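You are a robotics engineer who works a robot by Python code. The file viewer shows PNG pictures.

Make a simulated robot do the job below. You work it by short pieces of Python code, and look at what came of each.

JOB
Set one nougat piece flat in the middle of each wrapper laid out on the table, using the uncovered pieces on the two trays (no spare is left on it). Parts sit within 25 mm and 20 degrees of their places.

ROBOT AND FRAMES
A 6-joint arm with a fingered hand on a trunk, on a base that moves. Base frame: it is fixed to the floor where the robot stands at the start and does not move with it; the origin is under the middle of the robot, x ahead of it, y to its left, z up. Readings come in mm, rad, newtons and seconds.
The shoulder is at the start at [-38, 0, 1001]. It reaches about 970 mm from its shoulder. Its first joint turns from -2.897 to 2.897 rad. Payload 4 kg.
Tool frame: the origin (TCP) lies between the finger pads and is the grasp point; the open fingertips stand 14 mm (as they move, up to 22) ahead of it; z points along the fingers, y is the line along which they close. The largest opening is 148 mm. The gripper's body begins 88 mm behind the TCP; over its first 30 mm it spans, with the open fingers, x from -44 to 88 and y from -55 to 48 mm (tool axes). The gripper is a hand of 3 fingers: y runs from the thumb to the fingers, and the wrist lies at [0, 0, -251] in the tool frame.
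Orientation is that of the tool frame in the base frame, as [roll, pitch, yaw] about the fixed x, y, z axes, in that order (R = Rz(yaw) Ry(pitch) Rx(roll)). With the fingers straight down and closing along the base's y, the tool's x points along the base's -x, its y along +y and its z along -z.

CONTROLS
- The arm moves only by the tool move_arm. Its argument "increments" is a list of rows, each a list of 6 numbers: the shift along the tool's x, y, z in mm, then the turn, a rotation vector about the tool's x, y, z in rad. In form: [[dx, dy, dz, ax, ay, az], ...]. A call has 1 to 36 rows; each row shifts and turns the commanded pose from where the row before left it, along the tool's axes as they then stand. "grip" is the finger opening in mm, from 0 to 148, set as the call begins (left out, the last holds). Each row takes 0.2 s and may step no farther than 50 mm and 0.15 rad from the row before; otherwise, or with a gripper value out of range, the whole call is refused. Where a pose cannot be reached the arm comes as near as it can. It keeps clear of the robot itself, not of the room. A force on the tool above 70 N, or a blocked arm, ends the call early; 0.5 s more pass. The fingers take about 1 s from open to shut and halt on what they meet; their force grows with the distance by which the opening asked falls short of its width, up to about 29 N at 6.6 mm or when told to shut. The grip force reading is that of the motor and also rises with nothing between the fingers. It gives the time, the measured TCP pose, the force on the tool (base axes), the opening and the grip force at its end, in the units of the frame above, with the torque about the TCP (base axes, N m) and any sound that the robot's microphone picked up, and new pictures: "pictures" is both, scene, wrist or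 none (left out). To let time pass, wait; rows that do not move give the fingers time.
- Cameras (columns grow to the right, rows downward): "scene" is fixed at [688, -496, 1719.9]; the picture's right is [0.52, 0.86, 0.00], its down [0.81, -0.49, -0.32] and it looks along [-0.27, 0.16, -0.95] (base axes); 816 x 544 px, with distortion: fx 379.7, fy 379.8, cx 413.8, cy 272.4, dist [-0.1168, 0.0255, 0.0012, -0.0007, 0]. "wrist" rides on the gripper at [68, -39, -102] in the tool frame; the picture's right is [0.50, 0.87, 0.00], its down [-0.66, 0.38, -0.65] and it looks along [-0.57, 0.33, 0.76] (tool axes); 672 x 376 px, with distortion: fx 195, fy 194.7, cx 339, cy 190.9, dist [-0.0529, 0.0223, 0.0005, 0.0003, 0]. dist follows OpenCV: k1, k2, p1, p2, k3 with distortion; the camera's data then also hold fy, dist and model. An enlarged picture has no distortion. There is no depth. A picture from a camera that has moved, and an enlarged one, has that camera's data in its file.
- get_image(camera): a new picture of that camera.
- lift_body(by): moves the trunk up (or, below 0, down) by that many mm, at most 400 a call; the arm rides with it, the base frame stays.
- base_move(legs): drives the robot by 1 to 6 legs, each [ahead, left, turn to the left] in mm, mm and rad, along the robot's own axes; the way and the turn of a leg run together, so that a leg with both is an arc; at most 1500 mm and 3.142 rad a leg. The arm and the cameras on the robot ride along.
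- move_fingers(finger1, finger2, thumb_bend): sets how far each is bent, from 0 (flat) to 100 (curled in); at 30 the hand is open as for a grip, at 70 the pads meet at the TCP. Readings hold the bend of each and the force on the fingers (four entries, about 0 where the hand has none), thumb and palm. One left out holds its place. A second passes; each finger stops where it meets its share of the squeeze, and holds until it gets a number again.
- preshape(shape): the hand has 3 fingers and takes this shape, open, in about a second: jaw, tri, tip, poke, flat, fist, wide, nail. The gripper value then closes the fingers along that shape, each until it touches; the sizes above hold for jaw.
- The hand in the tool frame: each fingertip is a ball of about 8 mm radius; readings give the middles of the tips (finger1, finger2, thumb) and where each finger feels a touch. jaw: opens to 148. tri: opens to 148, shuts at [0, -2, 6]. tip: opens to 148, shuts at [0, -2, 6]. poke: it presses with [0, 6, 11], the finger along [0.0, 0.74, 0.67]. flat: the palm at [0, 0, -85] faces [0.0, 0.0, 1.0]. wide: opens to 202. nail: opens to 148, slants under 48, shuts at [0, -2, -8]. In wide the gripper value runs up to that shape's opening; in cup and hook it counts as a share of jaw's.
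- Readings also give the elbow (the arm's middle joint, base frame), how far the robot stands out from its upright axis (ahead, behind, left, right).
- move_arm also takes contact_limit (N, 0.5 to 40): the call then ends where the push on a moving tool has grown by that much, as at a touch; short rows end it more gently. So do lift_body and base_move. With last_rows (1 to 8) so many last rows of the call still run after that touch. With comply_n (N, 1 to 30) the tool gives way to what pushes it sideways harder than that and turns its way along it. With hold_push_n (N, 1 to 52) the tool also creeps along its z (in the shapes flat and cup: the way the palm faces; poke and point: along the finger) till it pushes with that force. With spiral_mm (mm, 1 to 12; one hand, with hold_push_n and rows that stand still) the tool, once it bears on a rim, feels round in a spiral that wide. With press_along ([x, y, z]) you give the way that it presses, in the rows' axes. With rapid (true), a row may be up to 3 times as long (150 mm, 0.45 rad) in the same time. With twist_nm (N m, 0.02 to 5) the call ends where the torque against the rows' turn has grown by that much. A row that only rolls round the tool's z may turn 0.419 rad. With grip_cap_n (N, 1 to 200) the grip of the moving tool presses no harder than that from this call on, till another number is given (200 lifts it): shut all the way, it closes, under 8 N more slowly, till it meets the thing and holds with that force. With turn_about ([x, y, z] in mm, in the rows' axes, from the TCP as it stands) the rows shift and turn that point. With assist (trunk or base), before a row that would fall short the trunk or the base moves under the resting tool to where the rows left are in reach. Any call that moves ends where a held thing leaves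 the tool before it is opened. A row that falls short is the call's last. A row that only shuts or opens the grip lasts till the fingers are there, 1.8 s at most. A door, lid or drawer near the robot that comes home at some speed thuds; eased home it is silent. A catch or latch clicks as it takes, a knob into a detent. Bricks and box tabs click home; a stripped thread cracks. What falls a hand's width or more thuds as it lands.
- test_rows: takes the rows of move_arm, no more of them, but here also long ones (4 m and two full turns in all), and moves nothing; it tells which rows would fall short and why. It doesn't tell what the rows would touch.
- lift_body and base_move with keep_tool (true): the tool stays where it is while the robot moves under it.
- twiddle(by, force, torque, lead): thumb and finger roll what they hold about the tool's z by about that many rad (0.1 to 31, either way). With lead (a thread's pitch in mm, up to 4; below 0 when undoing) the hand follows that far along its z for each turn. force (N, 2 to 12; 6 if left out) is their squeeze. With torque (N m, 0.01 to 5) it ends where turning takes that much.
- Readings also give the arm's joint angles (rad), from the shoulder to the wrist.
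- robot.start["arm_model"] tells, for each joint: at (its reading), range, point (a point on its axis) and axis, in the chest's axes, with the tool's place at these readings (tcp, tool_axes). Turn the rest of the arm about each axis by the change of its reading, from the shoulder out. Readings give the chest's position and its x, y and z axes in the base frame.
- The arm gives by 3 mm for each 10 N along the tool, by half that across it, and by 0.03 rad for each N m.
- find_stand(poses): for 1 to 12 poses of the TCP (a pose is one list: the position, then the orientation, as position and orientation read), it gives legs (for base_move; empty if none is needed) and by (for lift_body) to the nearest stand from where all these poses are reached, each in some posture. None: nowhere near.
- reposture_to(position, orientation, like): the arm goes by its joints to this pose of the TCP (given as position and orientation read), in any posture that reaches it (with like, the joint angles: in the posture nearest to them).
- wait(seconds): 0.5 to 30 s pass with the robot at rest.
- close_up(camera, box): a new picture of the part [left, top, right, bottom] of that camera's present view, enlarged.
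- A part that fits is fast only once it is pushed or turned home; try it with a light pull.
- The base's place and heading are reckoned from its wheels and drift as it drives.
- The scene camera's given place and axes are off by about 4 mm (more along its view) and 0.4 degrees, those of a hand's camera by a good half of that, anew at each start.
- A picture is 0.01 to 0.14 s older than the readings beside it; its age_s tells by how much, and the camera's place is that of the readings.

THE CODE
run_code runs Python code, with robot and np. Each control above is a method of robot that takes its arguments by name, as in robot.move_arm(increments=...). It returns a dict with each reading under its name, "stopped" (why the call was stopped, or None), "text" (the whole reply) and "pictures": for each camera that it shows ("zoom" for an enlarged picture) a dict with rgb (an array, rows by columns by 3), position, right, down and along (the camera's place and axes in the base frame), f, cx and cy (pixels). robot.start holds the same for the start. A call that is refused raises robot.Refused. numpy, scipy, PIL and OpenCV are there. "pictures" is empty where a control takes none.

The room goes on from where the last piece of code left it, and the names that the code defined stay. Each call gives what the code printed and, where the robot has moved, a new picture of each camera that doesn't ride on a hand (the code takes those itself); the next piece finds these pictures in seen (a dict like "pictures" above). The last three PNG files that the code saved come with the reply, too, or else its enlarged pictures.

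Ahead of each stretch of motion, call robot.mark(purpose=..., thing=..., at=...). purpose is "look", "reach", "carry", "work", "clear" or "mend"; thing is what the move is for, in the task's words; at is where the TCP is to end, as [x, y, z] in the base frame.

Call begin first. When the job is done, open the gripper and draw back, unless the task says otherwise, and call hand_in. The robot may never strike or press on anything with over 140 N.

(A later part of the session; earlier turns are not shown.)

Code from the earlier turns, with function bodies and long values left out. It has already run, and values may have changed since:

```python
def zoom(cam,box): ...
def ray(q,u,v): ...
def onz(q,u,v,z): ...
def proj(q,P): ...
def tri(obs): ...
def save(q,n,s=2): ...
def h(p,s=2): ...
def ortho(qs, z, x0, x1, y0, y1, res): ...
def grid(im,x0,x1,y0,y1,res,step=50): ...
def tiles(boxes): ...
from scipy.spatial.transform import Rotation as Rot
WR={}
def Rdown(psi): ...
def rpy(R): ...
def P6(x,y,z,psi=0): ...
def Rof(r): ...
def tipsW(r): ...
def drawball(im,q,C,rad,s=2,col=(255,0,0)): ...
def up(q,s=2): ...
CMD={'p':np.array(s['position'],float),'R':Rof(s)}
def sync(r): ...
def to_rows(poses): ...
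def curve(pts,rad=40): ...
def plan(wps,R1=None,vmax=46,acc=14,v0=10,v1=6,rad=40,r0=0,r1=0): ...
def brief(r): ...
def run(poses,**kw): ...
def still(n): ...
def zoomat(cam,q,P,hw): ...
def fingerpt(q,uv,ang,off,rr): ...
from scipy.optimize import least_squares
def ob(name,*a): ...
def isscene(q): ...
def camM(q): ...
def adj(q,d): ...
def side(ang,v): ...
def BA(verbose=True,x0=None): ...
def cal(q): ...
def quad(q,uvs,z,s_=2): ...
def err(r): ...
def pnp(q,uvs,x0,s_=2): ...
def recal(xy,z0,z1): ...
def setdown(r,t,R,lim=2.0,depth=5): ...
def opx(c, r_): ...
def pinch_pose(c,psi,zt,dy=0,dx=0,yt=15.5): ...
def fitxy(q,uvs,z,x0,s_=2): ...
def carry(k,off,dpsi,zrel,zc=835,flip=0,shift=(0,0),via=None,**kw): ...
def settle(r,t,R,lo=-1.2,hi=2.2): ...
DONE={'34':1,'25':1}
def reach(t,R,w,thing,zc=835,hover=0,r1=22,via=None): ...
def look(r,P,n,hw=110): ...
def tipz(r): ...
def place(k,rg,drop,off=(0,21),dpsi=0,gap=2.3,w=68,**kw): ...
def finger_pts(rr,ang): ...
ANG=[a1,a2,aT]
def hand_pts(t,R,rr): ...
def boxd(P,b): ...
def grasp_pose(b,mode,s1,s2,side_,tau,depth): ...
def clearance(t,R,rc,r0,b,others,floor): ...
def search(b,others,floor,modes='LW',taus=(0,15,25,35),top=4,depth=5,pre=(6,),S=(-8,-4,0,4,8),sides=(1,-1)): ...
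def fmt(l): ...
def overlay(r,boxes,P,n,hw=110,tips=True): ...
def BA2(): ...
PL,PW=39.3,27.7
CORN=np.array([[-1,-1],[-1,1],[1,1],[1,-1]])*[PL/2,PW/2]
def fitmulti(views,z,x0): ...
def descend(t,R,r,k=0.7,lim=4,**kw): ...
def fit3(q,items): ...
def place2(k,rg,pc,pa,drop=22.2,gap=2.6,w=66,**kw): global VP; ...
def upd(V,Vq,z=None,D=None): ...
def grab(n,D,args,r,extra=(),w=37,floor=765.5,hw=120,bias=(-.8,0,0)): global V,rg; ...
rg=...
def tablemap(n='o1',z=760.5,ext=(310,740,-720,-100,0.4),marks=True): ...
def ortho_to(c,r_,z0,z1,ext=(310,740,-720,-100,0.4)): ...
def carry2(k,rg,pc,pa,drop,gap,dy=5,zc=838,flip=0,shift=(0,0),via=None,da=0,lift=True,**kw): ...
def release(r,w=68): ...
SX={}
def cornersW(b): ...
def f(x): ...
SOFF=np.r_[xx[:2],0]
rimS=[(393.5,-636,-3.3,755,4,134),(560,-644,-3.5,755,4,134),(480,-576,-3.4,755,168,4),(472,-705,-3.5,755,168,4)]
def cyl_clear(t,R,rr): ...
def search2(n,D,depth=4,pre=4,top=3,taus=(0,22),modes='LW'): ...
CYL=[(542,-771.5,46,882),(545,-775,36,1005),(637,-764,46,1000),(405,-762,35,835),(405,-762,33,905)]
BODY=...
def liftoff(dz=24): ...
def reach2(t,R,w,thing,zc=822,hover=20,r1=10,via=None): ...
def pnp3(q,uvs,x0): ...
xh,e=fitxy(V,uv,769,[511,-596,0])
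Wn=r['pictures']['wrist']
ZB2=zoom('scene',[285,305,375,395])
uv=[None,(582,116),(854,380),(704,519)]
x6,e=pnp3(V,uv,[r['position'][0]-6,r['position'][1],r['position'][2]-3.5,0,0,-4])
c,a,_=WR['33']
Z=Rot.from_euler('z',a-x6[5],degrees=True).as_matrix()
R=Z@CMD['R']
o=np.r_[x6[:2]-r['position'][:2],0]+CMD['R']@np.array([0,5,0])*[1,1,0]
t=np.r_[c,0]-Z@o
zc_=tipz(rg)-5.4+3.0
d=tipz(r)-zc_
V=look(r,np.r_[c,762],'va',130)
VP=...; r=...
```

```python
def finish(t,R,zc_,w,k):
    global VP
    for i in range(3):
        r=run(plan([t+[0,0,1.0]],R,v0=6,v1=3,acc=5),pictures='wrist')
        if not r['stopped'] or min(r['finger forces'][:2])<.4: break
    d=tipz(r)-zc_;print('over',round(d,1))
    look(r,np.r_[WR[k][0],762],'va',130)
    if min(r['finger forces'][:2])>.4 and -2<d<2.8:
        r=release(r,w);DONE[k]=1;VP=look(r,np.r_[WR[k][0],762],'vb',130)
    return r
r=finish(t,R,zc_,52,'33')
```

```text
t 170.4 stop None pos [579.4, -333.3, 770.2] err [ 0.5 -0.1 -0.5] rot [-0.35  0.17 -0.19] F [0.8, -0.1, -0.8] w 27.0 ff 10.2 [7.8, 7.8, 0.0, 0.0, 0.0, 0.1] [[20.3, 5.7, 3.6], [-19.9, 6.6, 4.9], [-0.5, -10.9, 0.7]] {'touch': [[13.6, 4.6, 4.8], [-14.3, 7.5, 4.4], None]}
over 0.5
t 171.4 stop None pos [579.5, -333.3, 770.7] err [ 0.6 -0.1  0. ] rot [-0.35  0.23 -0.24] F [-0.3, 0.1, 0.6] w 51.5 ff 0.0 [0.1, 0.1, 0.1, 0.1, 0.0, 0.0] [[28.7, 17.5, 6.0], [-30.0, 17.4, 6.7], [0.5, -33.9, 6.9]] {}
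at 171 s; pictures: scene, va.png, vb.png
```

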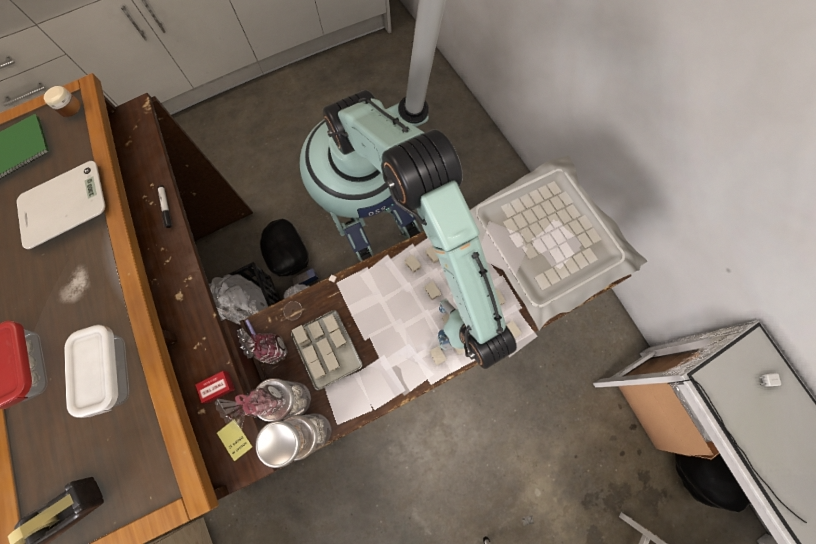

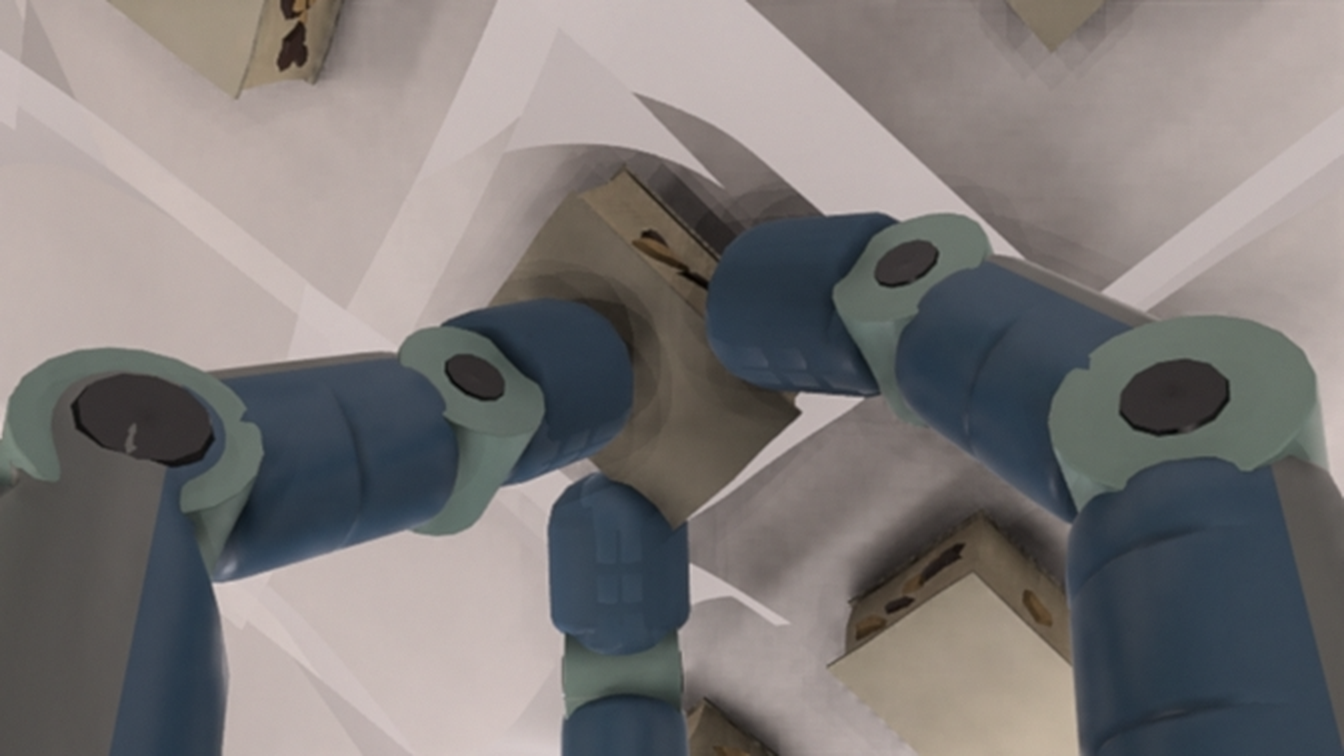

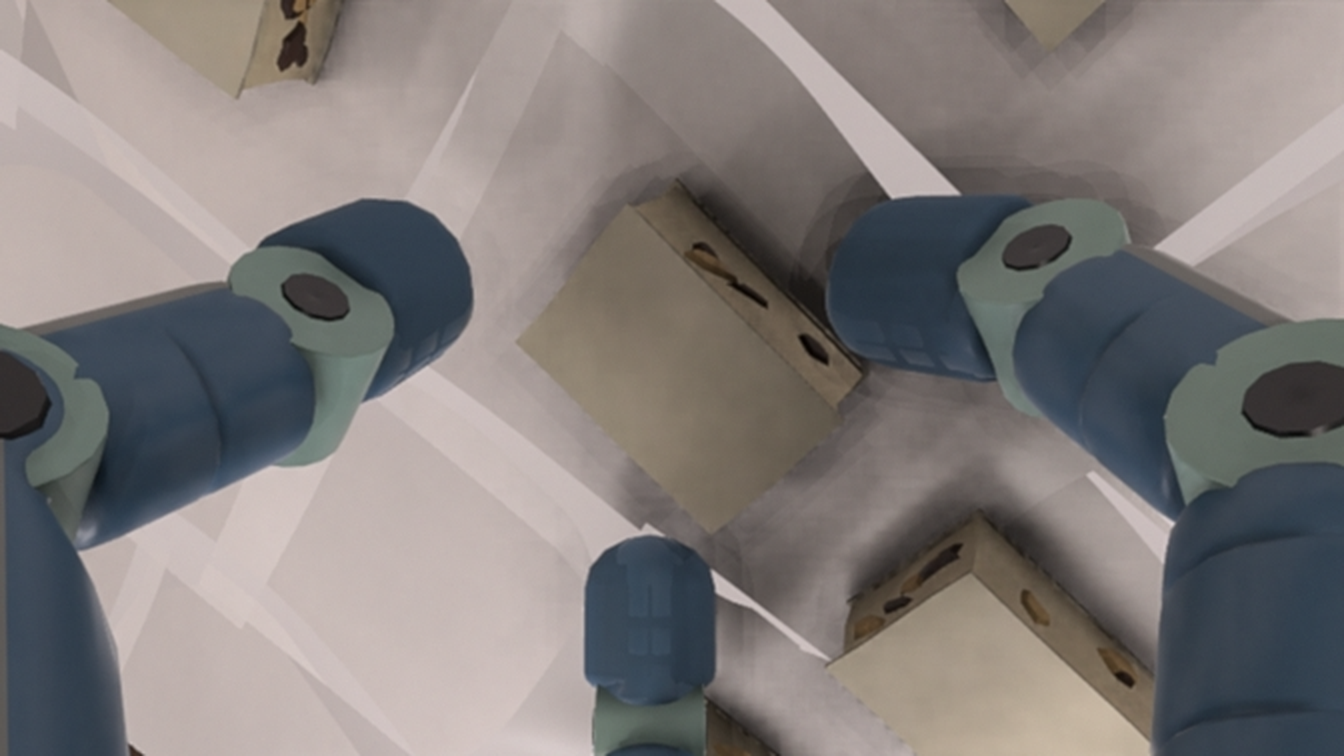

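```python
print(pnp(VP,[(515,342),(629,204),(843,412),(712,536)],[578,-333,760,0,0,-5]),WR['33'][:2])
def upd_scene(q,Q):
    for n,uv in Q.items():
        b,e=fitmulti([(q,uv,1)],SX[n][3],SX[n][:3]);SX[n]=(round(b[0]+SOFF[0],1),round(b[1]+SOFF[1],1),b[2],b[3]);print(n,np.array(SX[n]),e)
upd_scene(ZB2,{'C1':[(741,167),(856,106),(935,266),(820,326)],'C2':[(819,347),(934,280),(1019,438),(908,505)],'B1':[(563,243),(678,185),(753,345),(640,406)],'B2':[(661,448),(778,385),(858,549),(741,611)],
'B3':[(740,614),(860,557),(933,725),(815,788)],'A2':[(493,531),(611,476),(679,645),(562,704)],'A3':[(565,711),(682,649),(764,818),(648,880)],'A1t':[(367,300),(489,238),(562,405),(440,465)]})
def reach2(t,R,w,thing,zc=822,hover=20,r1=10,via=None,r0=20):
    robot.mark(purpose='reach',thing=thing,at=[float(v) for v in t])
    p0=CMD['p'];ps=plan([np.r_[p0[:2],max(zc,p0[2]+5)]]+(via or [])+[np.r_[t[:2],zc],t+[0,0,hover]],R,rad=35,r0=r0,r1=r1,v0=8,v1=3,acc=10)
    tr=robot.test_rows(increments=to_rows(ps))['text'];assert tr.startswith('every row'),tr
    m=min(cyl_clear(a,b,w/2+8) for a,b in ps);print('least room to the jars and bag',m.round(1),len(ps));assert m>7
    r=run(ps,pictures='wrist',grip=w);print('aim',t.round(1));return r
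aA=('L',4,4,-1,0,5.5)
t,R,rc,psi=grasp_pose(SX['A1t'],*aA)
r=reach2(t,R,58,'nougat piece on the small tray',zc=828,hover=19,r1=45)
V=overlay(r,[SX['A1t']]+list(SX.values()),np.r_[430,-670,780],'va',130);save(r['pictures']['wrist'],'w')
```

```text
(array([ 578.1, -333.2,  760.4,   -3. ,   -2.1,   -5.8]), np.float64(1.5)) (array([ 578.18327877, -332.67911562]), np.float64(-5.177747425720469))
C1 [ 426.1 -597.    -1.7  766.5] 0.6
C2 [ 4.694e+02 -5.991e+02  7.000e-01  7.665e+02] 0.4
B1 [ 421.4 -638.2   -2.1  766.5] 0.6
B2 [ 471.8 -638.9   -1.5  766.5] 0.5
B3 [ 512.6 -641.    -3.8  766.5] 0.5
A2 [ 470.  -679.1   -4.5  766.5] 0.5
A3 [ 511.1 -680.8   -1.2  766.5] 0.9
A1t [ 416.3 -676.4   -2.8  784.2] 0.6
least room to the jars and bag 21.2 17
t 175.2 stop None pos [417.2, -658.3, 805.3] err [-0.  -1.   1.6] rot [-0.03  0.06  0.05] F [-1.0, 0.7, -0.3] w 56.6 ff 0.1 [0.0, 0.0, 0.1, 0.1, 0.0, 0.0] [[32.2, 17.4, 6.2], [-32.2, 18.7, 6.3], [0.1, -36.9, 6.2]] {}
aim [ 417.2 -657.3  784.7]
at 175 s; pictures: scene, va.png, w.png
```

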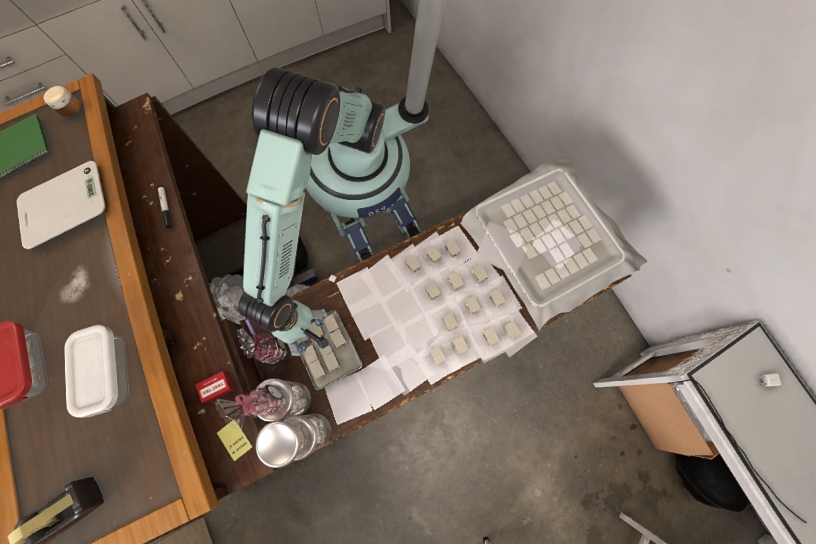

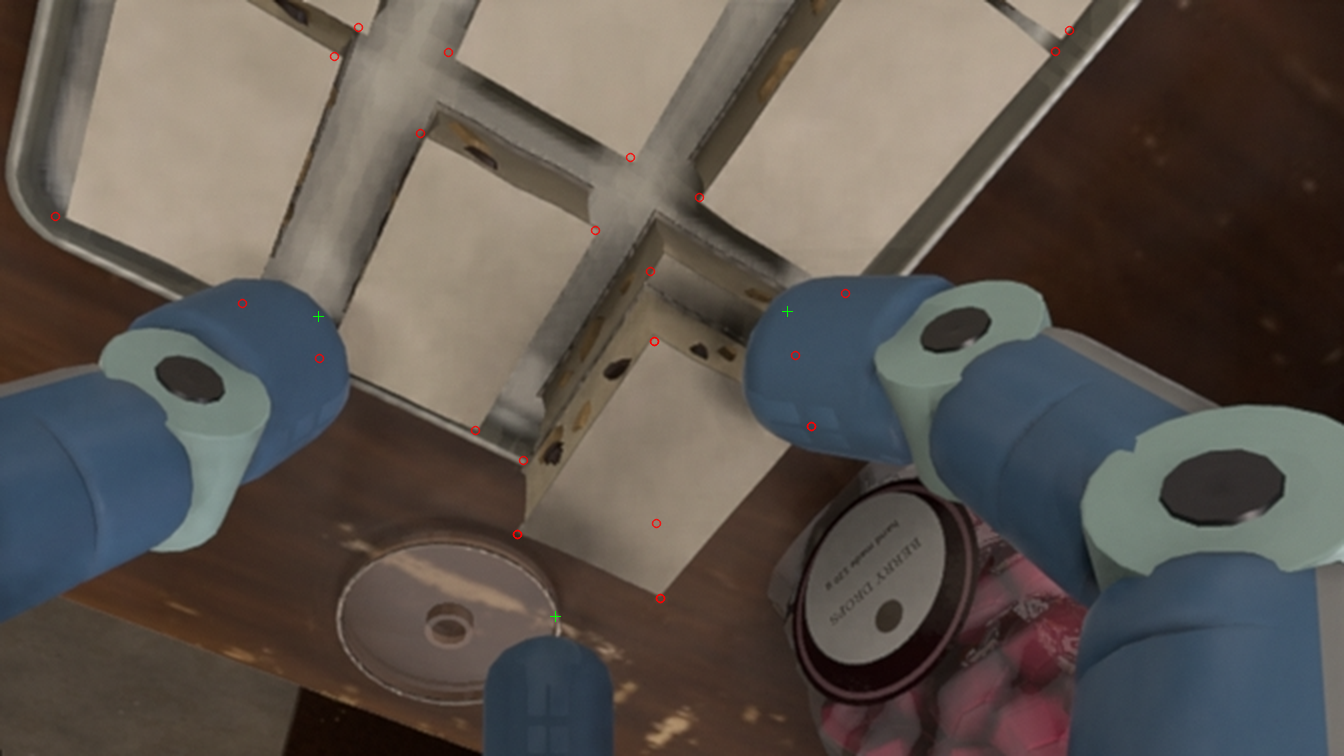

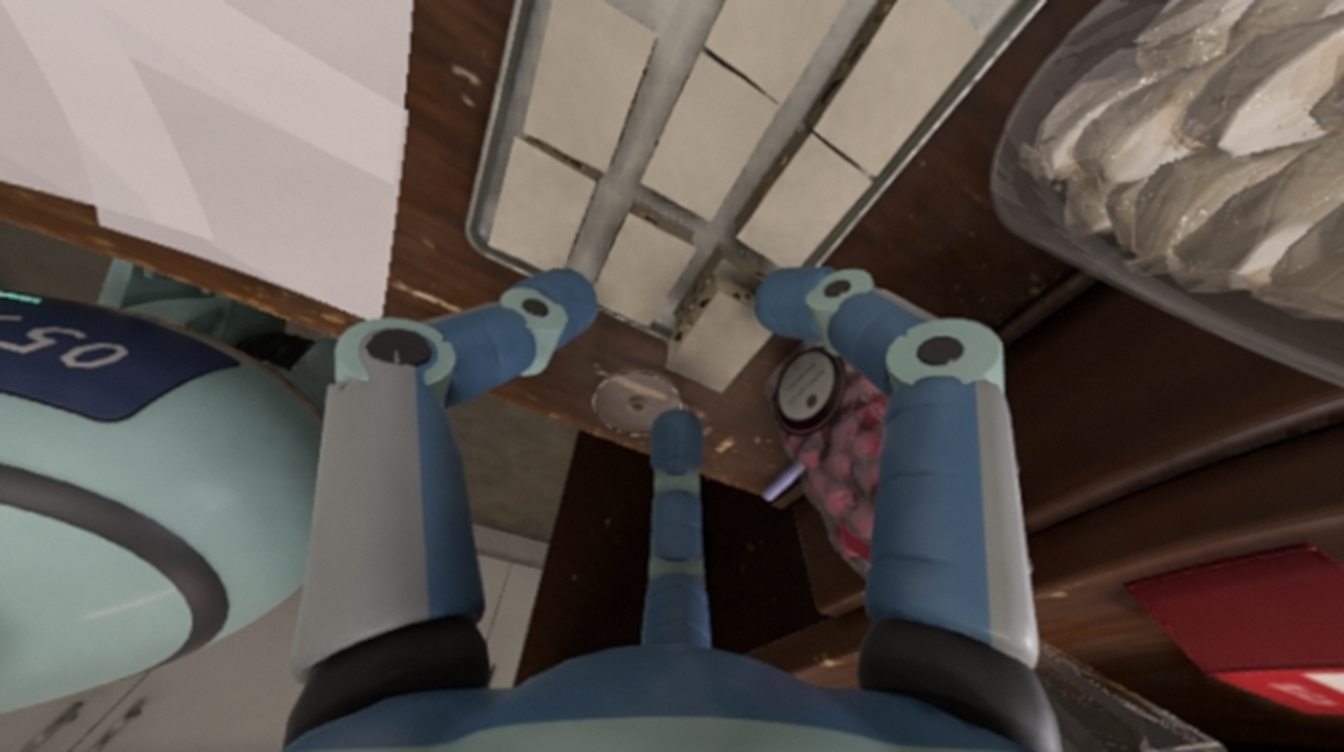

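```python
import inspect
print(PL,PW,CORN,aA,rimS,CYL)
tablemap()
```

```text
39.3 27.7 [[-19.65 -13.85]
 [-19.65  13.85]
 [ 19.65  13.85]
 [ 19.65 -13.85]] ('L', 4, 4, -1, 0, 5.5) [(393.5, -636, -3.3, 755, 4, 134), (560, -644, -3.5, 755, 4, 134), (480, -576, -3.4, 755, 168, 4), (472, -705, -3.5, 755, 168, 4)] [(542, -771.5, 46, 882), (545, -775, 36, 1005), (637, -764, 46, 1000), (405, -762, 35, 835), (405, -762, 33, 905)]
at 175 s; pictures: o1.png
```

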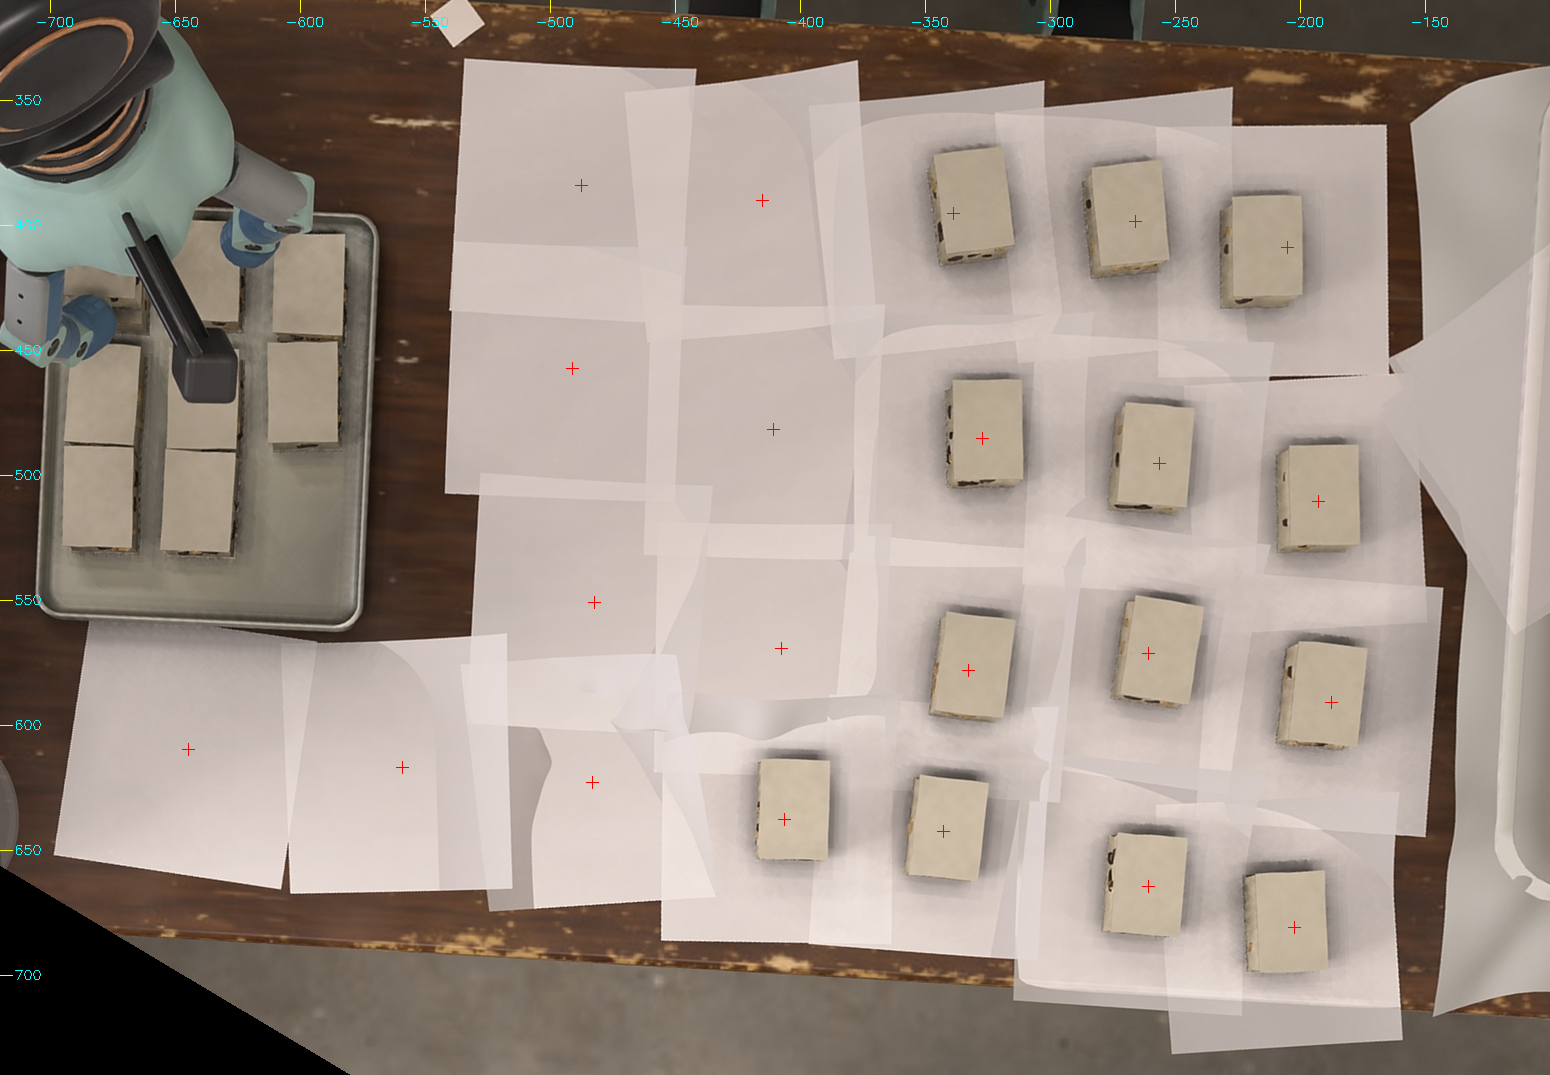

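```python
robot.mark(purpose='reach',thing='nougat piece on the small tray',at=[float(v) for v in grasp_pose(SX['A1t'],*aA)[0]])
r=grab('A1t',SX,aA,r,rimS,w=34,floor=749,bias=(0,0,0),hw=130)
```

```text
[ 417.2 -657.3  784.7] 30.2 -182.8 clear 4.7
t 176.5 stop None pos [417.6, -657.0, 784.7] err [ 0.3 -0.4  1.1] rot [-0.15  0.06  0.05] F [0.3, -0.5, 0.1] w 56.6 ff 0.0 [0.1, 0.0, 0.0, 0.1, 0.0, 0.1] [[32.2, 17.4, 6.2], [-32.2, 18.7, 6.3], [0.1, -36.9, 6.2]] {}
off aim [0.4 0.3 0. ]
t 181.7 stop None pos [417.6, -657.0, 784.8] err [ 0.3 -0.4  1.2] rot [-0.15  0.06  0.05] F [-0.1, 0.6, 0.1] w 38.4 ff 10.2 [8.5, 8.7, 0.1, 0.0, 0.1, 0.1] [[25.8, 8.9, 4.0], [-25.2, 9.2, 5.3], [0.2, -18.2, 2.0]] {'touch': [[21.5, 9.2, 5.4], [-20.2, 9.1, 5.2], None]}
at 182 s; pictures: scene, va.png, vb.png
```

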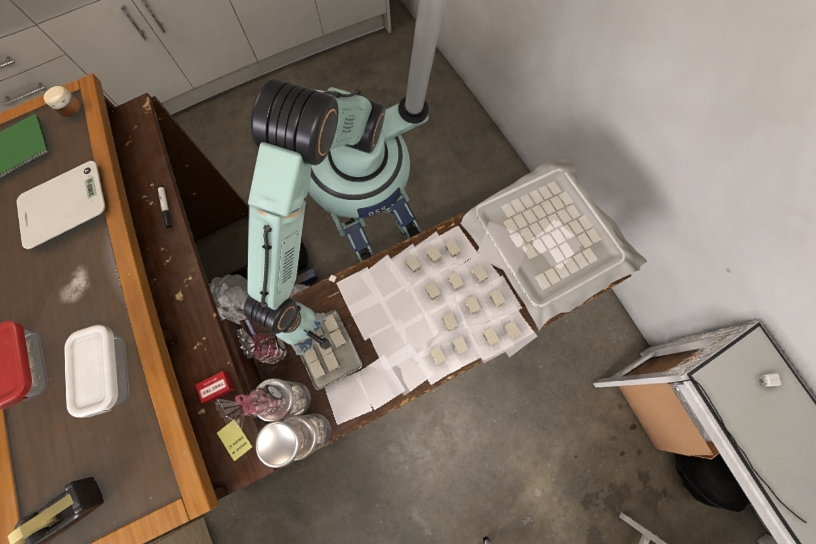

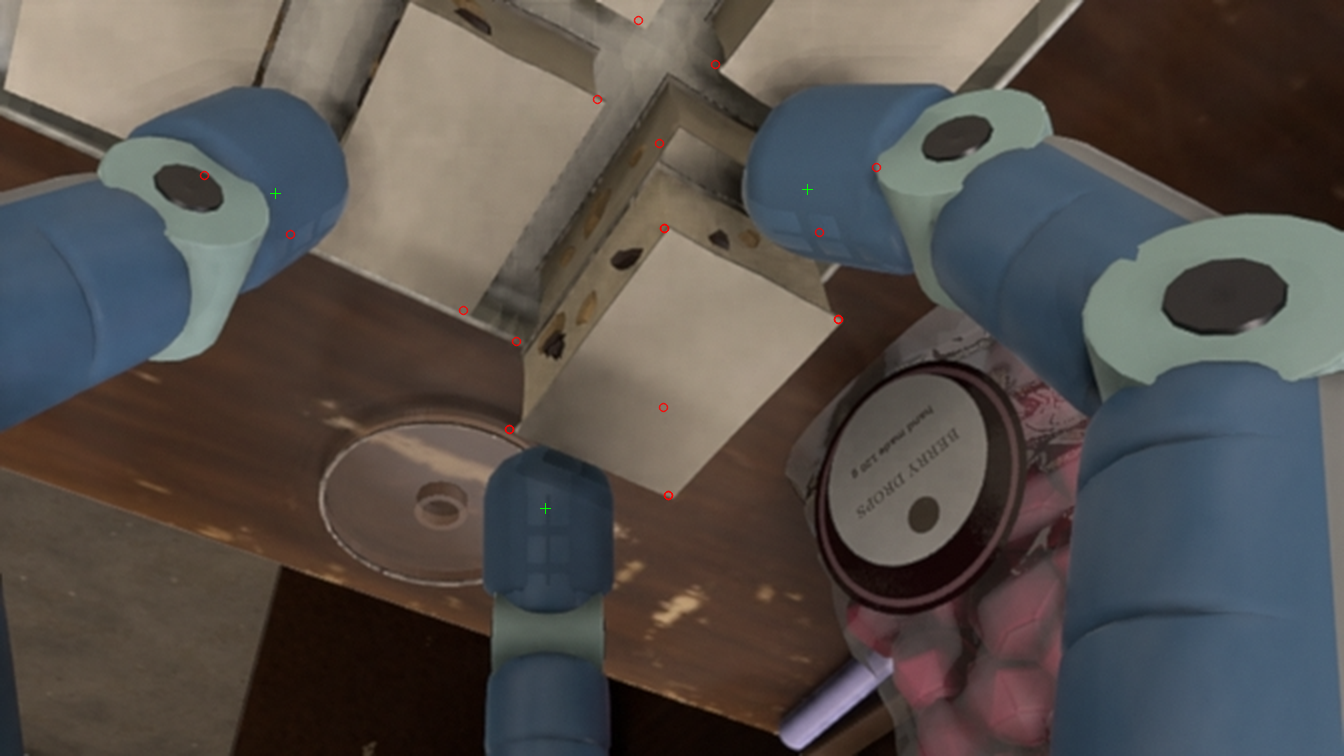

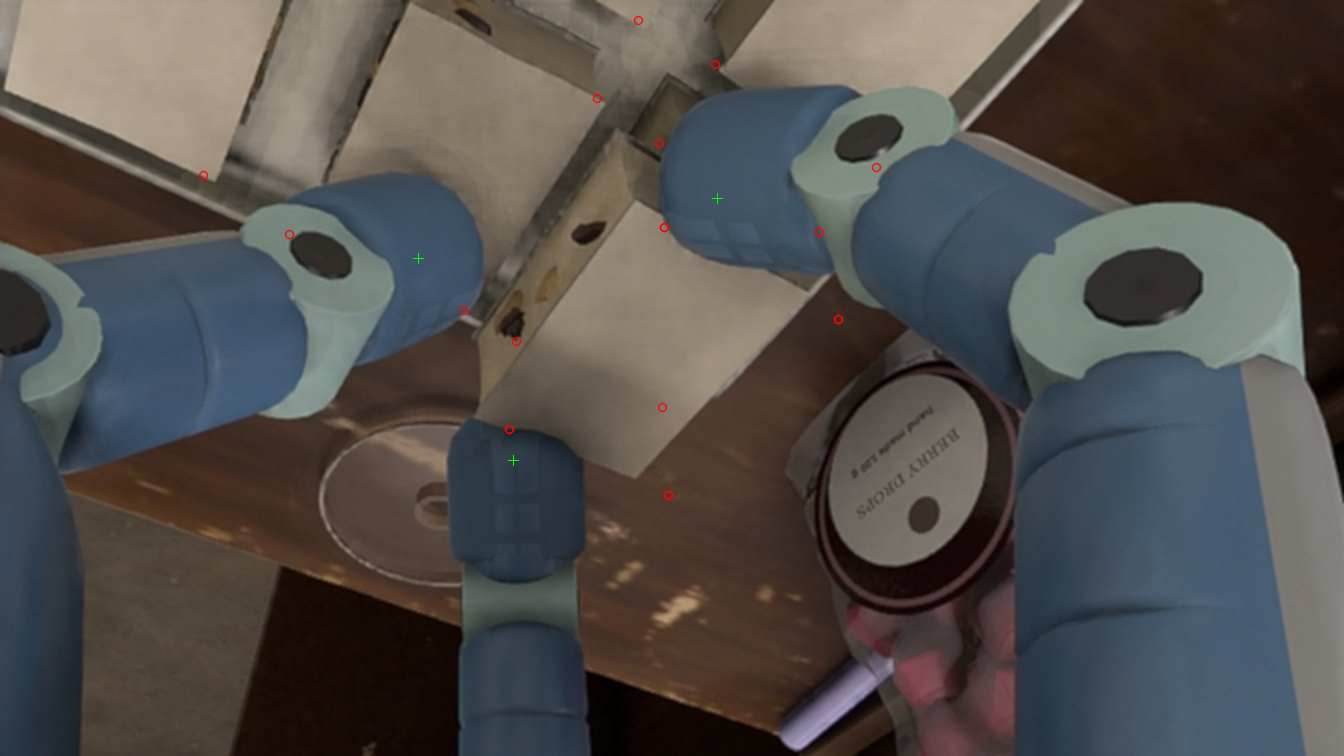

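```python
x,e=fitxy(V,[(636,478),(478,412),(637,198),(808,290)],786.5,SX['A1t'][:3]);print(x,e)
x2,e=fitxy(V,[(636,478),(478,412),(637,198),(808,290)],785.0,SX['A1t'][:3]);print(x2,e)
def dry(k,rg,pc,pa,drop,gap,w,dy=5,zc=838,flip=0,shift=(0,0),via=None,da=0,lift=True):
    c,a,_=WR[k];Rg=CMD['R'];dp=a+da-pa+flip;Z=Rot.from_euler('z',dp,degrees=True).as_matrix();R=Z@Rg
    o=np.r_[np.array(pc[:2])-np.array(rg['position'][:2]),0]+Rg@np.array([0,dy,0])*[1,1,0]
    t=np.r_[c+np.array(shift),0]-Z@o;t[2]=rg['position'][2]-drop+gap
    p0=CMD['p'];ps=plan(([np.r_[p0[:2],zc]] if lift else [])+(via or [])+[np.r_[t[:2],zc-10],t+[0,0,1.5]],R,rad=35,r0=22 if lift else 0,r1=22,v0=6,v1=3,acc=10)
    print(t.round(1),len(ps),'room',[round(cyl_clear(a,b,30)) for a,b in ps],'open',round(cyl_clear(t,R,w/2+8)),robot.test_rows(increments=to_rows(ps))['text'][:60])
    return t,R
dry('41',rg,x[:2],x[2],22.6,2.6,66,zc=825)
```

```text
[ 419.4 -669.6   -3. ] 1.0
[ 418.3 -670.3   -3. ] 0.8
[ 610.1 -626.9  764.8] 10 room [21, 25, 37, 37, 44, 43, 38, 36, 32, 30] open 30 every row is in reach
fingertips at the last pose, as now be
at 182 s; pictures: scene
```

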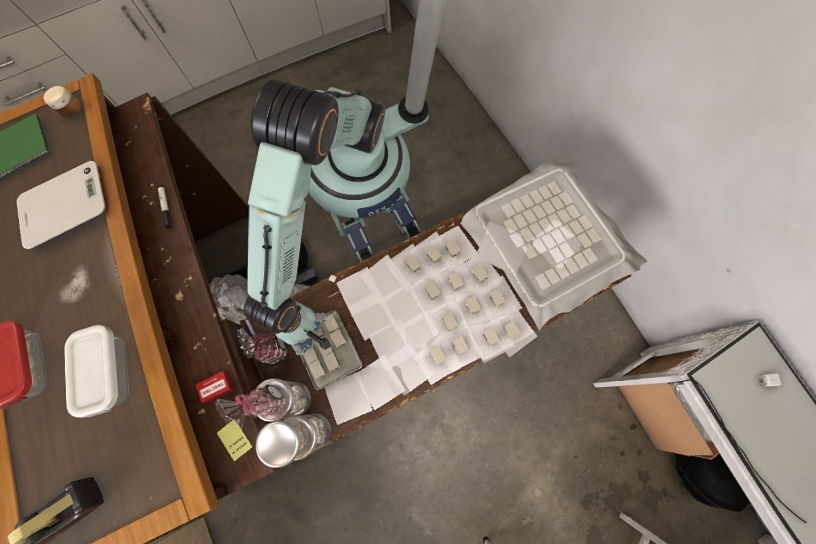

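```python
SX.pop('A1t')
r=place2('41',rg,x[:2],x[2],drop=22.6,gap=2.8,w=66,zc=820)
```

```text
t 184.2 stop None pos [612.0, -627.1, 767.7] err [ 1.9 -0.2  1.2] rot [-0.19  0.49 -0.02] F [0.2, -0.3, 0.2] w 38.4 ff 10.2 [8.5, 8.5, 0.0, 0.0, 0.0, 0.0] [[25.8, 8.9, 4.0], [-25.2, 9.2, 5.3], [0.2, -18.2, 2.0]] {'touch': [[21.0, 8.7, 4.5], [-19.8, 9.1, 5.4], None]}
aim [ 610.1 -626.9  765. ]
over 2.7
t 184.7 stop None pos [613.2, -627.3, 765.1] err [ 3.1 -0.4  0.5] rot [-0.18  0.2   0.03] F [-0.8, -0.6, 0.0] w 38.4 ff 9.8 [8.4, 8.5, 0.0, 0.1, 0.1, 0.1] [[25.8, 8.9, 4.0], [-25.2, 9.2, 5.3], [0.2, -18.2, 2.0]] {'touch': [[21.2, 9.1, 4.9], [-19.9, 9.1, 5.3], None]}
over 0.1
t 185.9 stop None pos [613.1, -627.3, 765.3] err [ 3.  -0.4  0.7] rot [-0.24  0.21  0.03] F [0.6, 0.2, -0.9] w 66.4 ff 0.1 [0.1, 0.0, 0.1, 0.0, 0.1, 0.0] [[34.8, 20.6, 6.2], [-36.0, 21.2, 5.8], [-1.2, -41.0, 5.9]] {}
at 186 s; pictures: scene, va.png, vb.png
```

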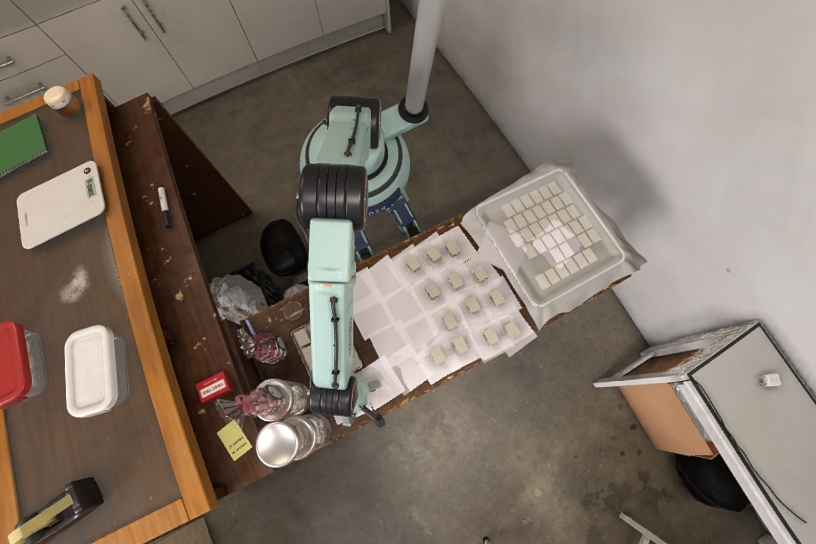

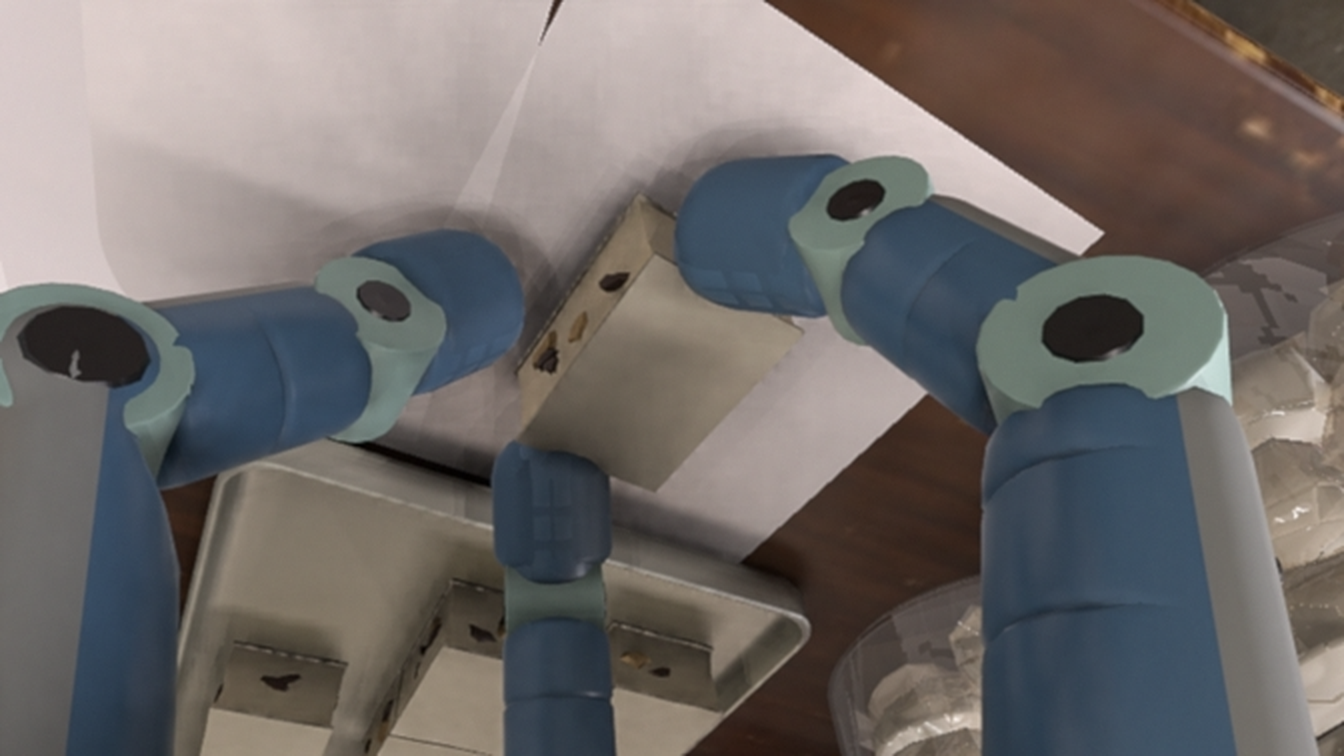

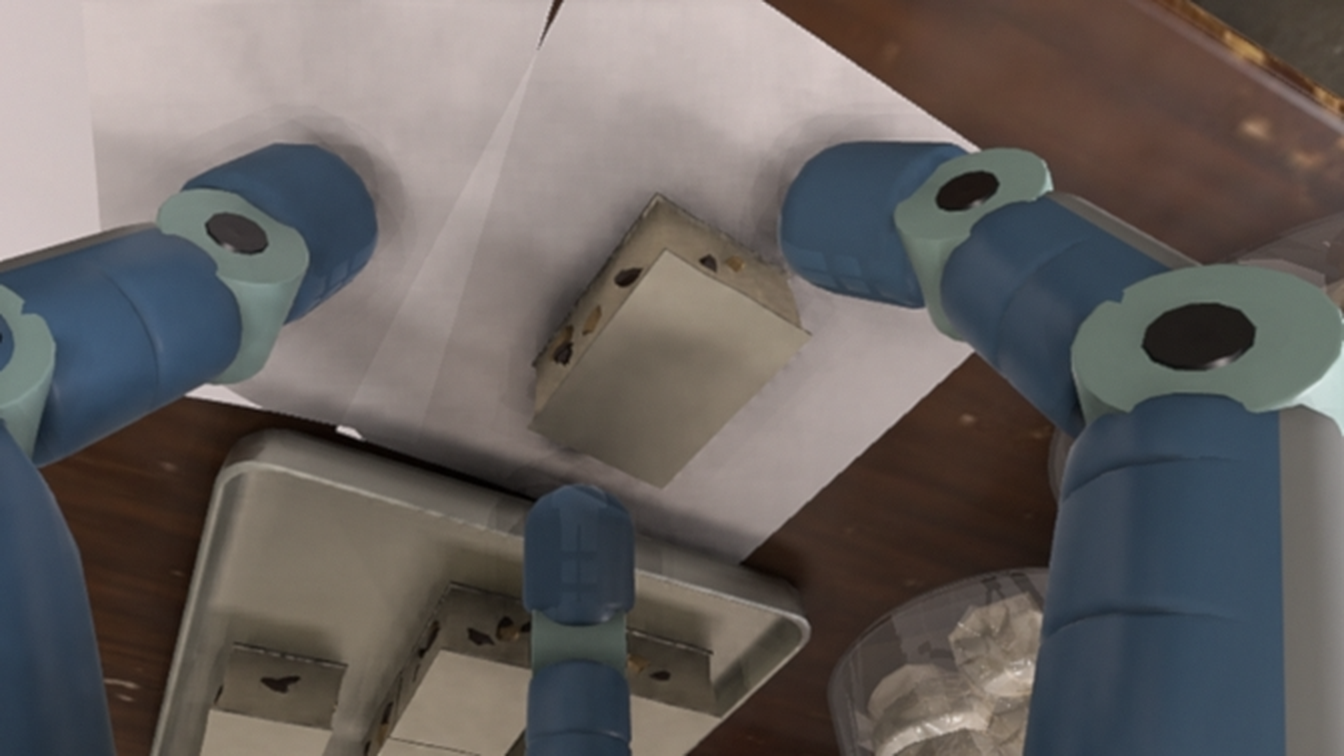

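```python
print(fitxy(VP,[(663,488),(528,426),(665,250),(811,334)],760,(610,-644,-8)),WR['41'][:2])
for n in SX: print(n,search2(n,SX,top=3,taus=(0,12,22)))
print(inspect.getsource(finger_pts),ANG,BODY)
```

```text
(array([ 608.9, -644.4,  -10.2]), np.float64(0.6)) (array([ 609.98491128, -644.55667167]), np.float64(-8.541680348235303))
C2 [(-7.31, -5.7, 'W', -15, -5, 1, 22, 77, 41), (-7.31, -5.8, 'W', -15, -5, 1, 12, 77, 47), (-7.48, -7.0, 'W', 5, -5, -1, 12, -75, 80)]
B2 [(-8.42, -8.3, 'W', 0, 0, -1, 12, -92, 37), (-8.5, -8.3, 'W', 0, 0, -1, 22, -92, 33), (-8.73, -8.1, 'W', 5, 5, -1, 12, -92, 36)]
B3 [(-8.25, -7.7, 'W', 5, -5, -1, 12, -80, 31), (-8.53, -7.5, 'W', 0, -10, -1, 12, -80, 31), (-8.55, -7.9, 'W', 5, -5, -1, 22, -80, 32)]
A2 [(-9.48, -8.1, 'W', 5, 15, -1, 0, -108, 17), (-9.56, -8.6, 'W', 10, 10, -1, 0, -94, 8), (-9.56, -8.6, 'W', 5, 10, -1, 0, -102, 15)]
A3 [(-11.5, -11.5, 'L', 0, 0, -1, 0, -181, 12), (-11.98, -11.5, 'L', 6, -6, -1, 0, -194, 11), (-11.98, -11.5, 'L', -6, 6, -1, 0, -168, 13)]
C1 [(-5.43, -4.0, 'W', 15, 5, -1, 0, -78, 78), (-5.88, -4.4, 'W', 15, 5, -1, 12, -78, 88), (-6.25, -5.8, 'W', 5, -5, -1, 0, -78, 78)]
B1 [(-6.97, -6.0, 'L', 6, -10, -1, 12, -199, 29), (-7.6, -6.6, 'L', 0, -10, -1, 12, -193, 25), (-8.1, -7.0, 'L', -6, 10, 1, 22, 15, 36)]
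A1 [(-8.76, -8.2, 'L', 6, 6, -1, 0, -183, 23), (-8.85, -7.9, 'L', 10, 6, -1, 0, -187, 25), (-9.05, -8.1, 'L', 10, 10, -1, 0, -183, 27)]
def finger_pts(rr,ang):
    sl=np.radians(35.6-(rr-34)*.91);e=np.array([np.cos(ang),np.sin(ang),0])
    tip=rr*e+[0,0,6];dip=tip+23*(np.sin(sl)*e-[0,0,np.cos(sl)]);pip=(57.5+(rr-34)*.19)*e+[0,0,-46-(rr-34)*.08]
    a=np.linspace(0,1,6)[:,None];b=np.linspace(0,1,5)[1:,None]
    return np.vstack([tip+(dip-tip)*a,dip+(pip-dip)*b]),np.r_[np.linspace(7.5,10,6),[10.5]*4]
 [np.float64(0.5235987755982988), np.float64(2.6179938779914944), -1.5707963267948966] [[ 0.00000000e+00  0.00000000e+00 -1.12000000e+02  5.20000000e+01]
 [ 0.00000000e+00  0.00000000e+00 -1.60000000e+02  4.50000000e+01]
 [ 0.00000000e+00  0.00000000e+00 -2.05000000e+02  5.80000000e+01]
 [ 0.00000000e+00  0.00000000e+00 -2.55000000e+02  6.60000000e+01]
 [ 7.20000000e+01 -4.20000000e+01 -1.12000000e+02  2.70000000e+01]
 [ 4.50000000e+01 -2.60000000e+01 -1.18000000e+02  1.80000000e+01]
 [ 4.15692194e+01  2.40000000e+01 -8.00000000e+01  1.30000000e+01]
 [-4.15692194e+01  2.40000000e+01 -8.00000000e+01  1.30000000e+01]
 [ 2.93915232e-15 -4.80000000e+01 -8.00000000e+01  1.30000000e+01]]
at 186 s; pictures: none, as the robot has not moved
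```

```python
def moved(b,d): return (b[0]+d[0],b[1]+d[1],b[2],b[3])
def clr(t,R,rr,boxes):
    P,Rd=hand_pts(t,R,rr);return {k:round(float((boxd(P,o)-Rd).min()),1) for k,o in boxes.items() if (boxd(P,o)-Rd).min()<6}
RIM={'rim%d'%i:o for i,o in enumerate(rimS)}
aB3=('W',0,0,-1,24,4.5)
for push in (13,15,17):
    b=moved(SX['B3'],(1,push));t,R,rc,psi=grasp_pose(b,*aB3)
    D={**SX,**RIM,'B3':b,'p41':(609,-644.4,-10,760)}
    print(push,t.round(1),round(rc,1),round(psi),clr(t,R,28.7,D),clr(t,R,rc,D),round(cyl_clear(t,R,29)))
b=moved(SX['B3'],(1,15));t,R,rc,psi=grasp_pose(b,*aB3)
tip=t+R@np.array([-28.7*np.cos(np.pi/6),28.7/2,6]);print('inner tip at grasp',tip.round(1))
D={**SX,**RIM}
for dy in (-10,-11,-12,-13):
    for dz in (10,11,12):
        th=t+[-.8,dy,dz];print(dy,dz,(tip+[-.8,dy,dz]).round(1),clr(th,R,28.7,D))
print(round(cyl_clear(t+[0,-12,30],R,38)))
```

```text
13 [ 505.3 -627.5  772.3] 23.5 -94 {'B2': 4.5, 'B3': 3.5, 'A3': -3.7} {'B2': 2.3, 'B3': -1.0, 'A3': -2.0} 21
15 [ 505.3 -625.5  772.3] 23.5 -94 {'B2': 4.6, 'B3': 3.5, 'A3': -2.4} {'B2': 2.4, 'B3': -1.0, 'A3': -0.8} 23
17 [ 505.3 -623.5  772.3] 23.5 -94 {'B2': 5.0, 'B3': 3.5, 'A3': -1.3} {'C2': 5.9, 'B2': 2.9, 'B3': -1.0, 'A3': 0.6} 25
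inner tip at grasp [ 514.3 -651.   760.9]
-10 10 [ 513.5 -661.   770.9] {'B3': -0.0, 'A3': -0.2}
-10 11 [ 513.5 -661.   771.9] {'B3': 0.6, 'A3': 0.6}
-10 12 [ 513.5 -661.   772.9] {'B3': 1.3, 'A3': 1.3}
-11 10 [ 513.5 -662.   770.9] {'B3': 0.8, 'A3': -0.8}
-11 11 [ 513.5 -662.   771.9] {'B3': 1.4, 'A3': -0.1}
-11 12 [ 513.5 -662.   772.9] {'B3': 2.0, 'A3': 0.7}
-12 10 [ 513.5 -663.   770.9] {'B3': 1.6, 'A3': -1.5}
-12 11 [ 513.5 -663.   771.9] {'B3': 2.2, 'A3': -0.7}
-12 12 [ 513.5 -663.   772.9] {'B3': 2.8, 'A3': 0.1}
-13 10 [ 513.5 -664.   770.9] {'B3': 2.5, 'A3': -2.1}
-13 11 [ 513.5 -664.   771.9] {'B3': 3.0, 'A3': -1.3}
-13 12 [ 513.5 -664.   772.9] {'B3': 3.6, 'A3': -0.4}
19
at 186 s; pictures: none, as the robot has not moved
```

```python
res=[]
for push in (17,19,21,23):
  for tau in (18,20,22,24):
    for dep in (3.5,4.5):
      for s in (0,3):
        b=moved(SX['B3'],(1.3,push));t,R,rc,psi=grasp_pose(b,'W',s,s,-1,tau,dep)
        D={**SX,**RIM};D.pop('B3')
        m=min(min(clr(t,R,rr,D).values(),default=6) for rr in (28.7,rc))
        res.append((m,push,tau,dep,s,clr(t,R,28.7,D),clr(t,R,rc,D)))
for push in (17,19,21,23):
    for q in sorted([a for a in res if a[1]==push],key=lambda a:-a[0])[:3]: print(q)
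```

```text
(0.7, 17, 18, 3.5, 0, {'C2': 4.9, 'B2': 2.2, 'A3': 0.7}, {'C2': 4.1, 'B2': 0.7, 'A3': 2.3})
(0.6, 17, 18, 3.5, 3, {'C2': 5.1, 'B2': 2.2, 'A3': 0.6}, {'C2': 4.3, 'B2': 0.6, 'A3': 2.2})
(0.4, 17, 20, 3.5, 0, {'C2': 6.0, 'B2': 3.5, 'A3': 0.4}, {'C2': 4.9, 'B2': 1.7, 'A3': 2.0})
(1.7, 19, 18, 3.5, 0, {'C2': 3.6, 'B2': 3.1, 'A3': 2.0}, {'C2': 2.7, 'B2': 1.7, 'A3': 3.7})
(1.6, 19, 18, 3.5, 3, {'C2': 3.8, 'B2': 3.1, 'A3': 1.9}, {'C2': 2.8, 'B2': 1.6, 'A3': 3.6})
(1.6, 19, 20, 3.5, 0, {'C2': 4.8, 'B2': 4.3, 'A3': 1.6}, {'C2': 3.5, 'B2': 2.7, 'A3': 3.4})
(2.5, 21, 20, 3.5, 3, {'C2': 3.9, 'B2': 5.3, 'A3': 2.7}, {'C2': 2.5, 'B2': 3.8, 'A3': 4.8})
(2.4, 21, 20, 3.5, 0, {'C2': 3.8, 'B2': 5.4, 'A3': 2.8}, {'C2': 2.4, 'B2': 3.9, 'A3': 4.9})
(2.4, 21, 22, 3.5, 0, {'C2': 5.0, 'A3': 2.4}, {'C2': 3.4, 'B2': 4.7, 'A3': 4.6})
(3.5, 23, 24, 3.5, 0, {'C2': 5.7, 'A3': 3.5}, {'C2': 3.8})
(3.4, 23, 24, 3.5, 3, {'C2': 5.8, 'A3': 3.4}, {'C2': 3.8, 'A3': 5.9})
(2.8, 23, 24, 4.5, 0, {'C2': 4.8, 'A3': 2.9, 'rim2': 5.2}, {'C2': 2.8, 'A3': 5.6})
at 186 s; pictures: none, as the robot has not moved
```

```python
RW=28.7
def hookpose(n,args,push,fi,rr,hgt=4.9,D=SX,gapc=5.8):
    """final grasp pose of the slid piece, and the pose at which finger fi sits in the gap behind it"""
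    b=D[n];a=np.radians(b[2]);u=np.array([np.cos(a),np.sin(a),0]);v=np.array([-np.sin(a),np.cos(a),0])
    d,half=(v,PW/2) if args[0]=='W' else (u,PL/2)
    b2=moved(b,d*push);t,R,rc,psi=grasp_pose(b2,*args)
    tip=t+R@np.array([fi*rr*np.cos(np.pi/6),rr/2,6])
    c=np.array([b[0],b[1],0]);off=(tip-c)@d
    th=t+d*(-(half+gapc)-off)+[0,0,b[3]+hgt-tip[2]]
    cont=np.sqrt(7.5**2-hgt**2)
    tp=th+d*(push+gapc-cont)
    return t,R,th,tp,b2
aB3=('W',0,0,-1,22,4)
t,R,th,tp,b2=hookpose('B3',aB3,21,-1,RW);print(t.round(1),th.round(1),tp.round(1),b2)
print(clr(th,R,RW,{**SX,**RIM}))
r=reach2(th,R,58,'nougat piece on the small tray',zc=812,hover=16,r0=18,r1=8)
V=overlay(r,[SX['B3']]+list(SX.values()),np.r_[SX['B3'][:2],766],'va',130)
```

```text
[ 505.4 -619.5  772.5] [ 504.3 -635.2  782.3] [ 505.7 -614.2  782.3] (np.float64(513.9917519084), np.float64(-620.0461691658669), -3.8, 766.5)
{'B3': 0.1, 'A3': 0.4}
least room to the jars and bag 15.6 15
t 189.6 stop None pos [504.9, -635.4, 799.5] err [ 0.6 -0.2  1.2] rot [ 0.02  0.26 -0.08] F [-0.4, 0.7, -0.2] w 57.3 ff 0.1 [0.1, 0.1, 0.1, 0.0, 0.1, 0.0] [[32.9, 19.3, 5.8], [-32.4, 19.2, 6.2], [0.5, -37.1, 5.6]] {}
aim [ 504.3 -635.2  782.3]
at 190 s; pictures: scene, va.png
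```

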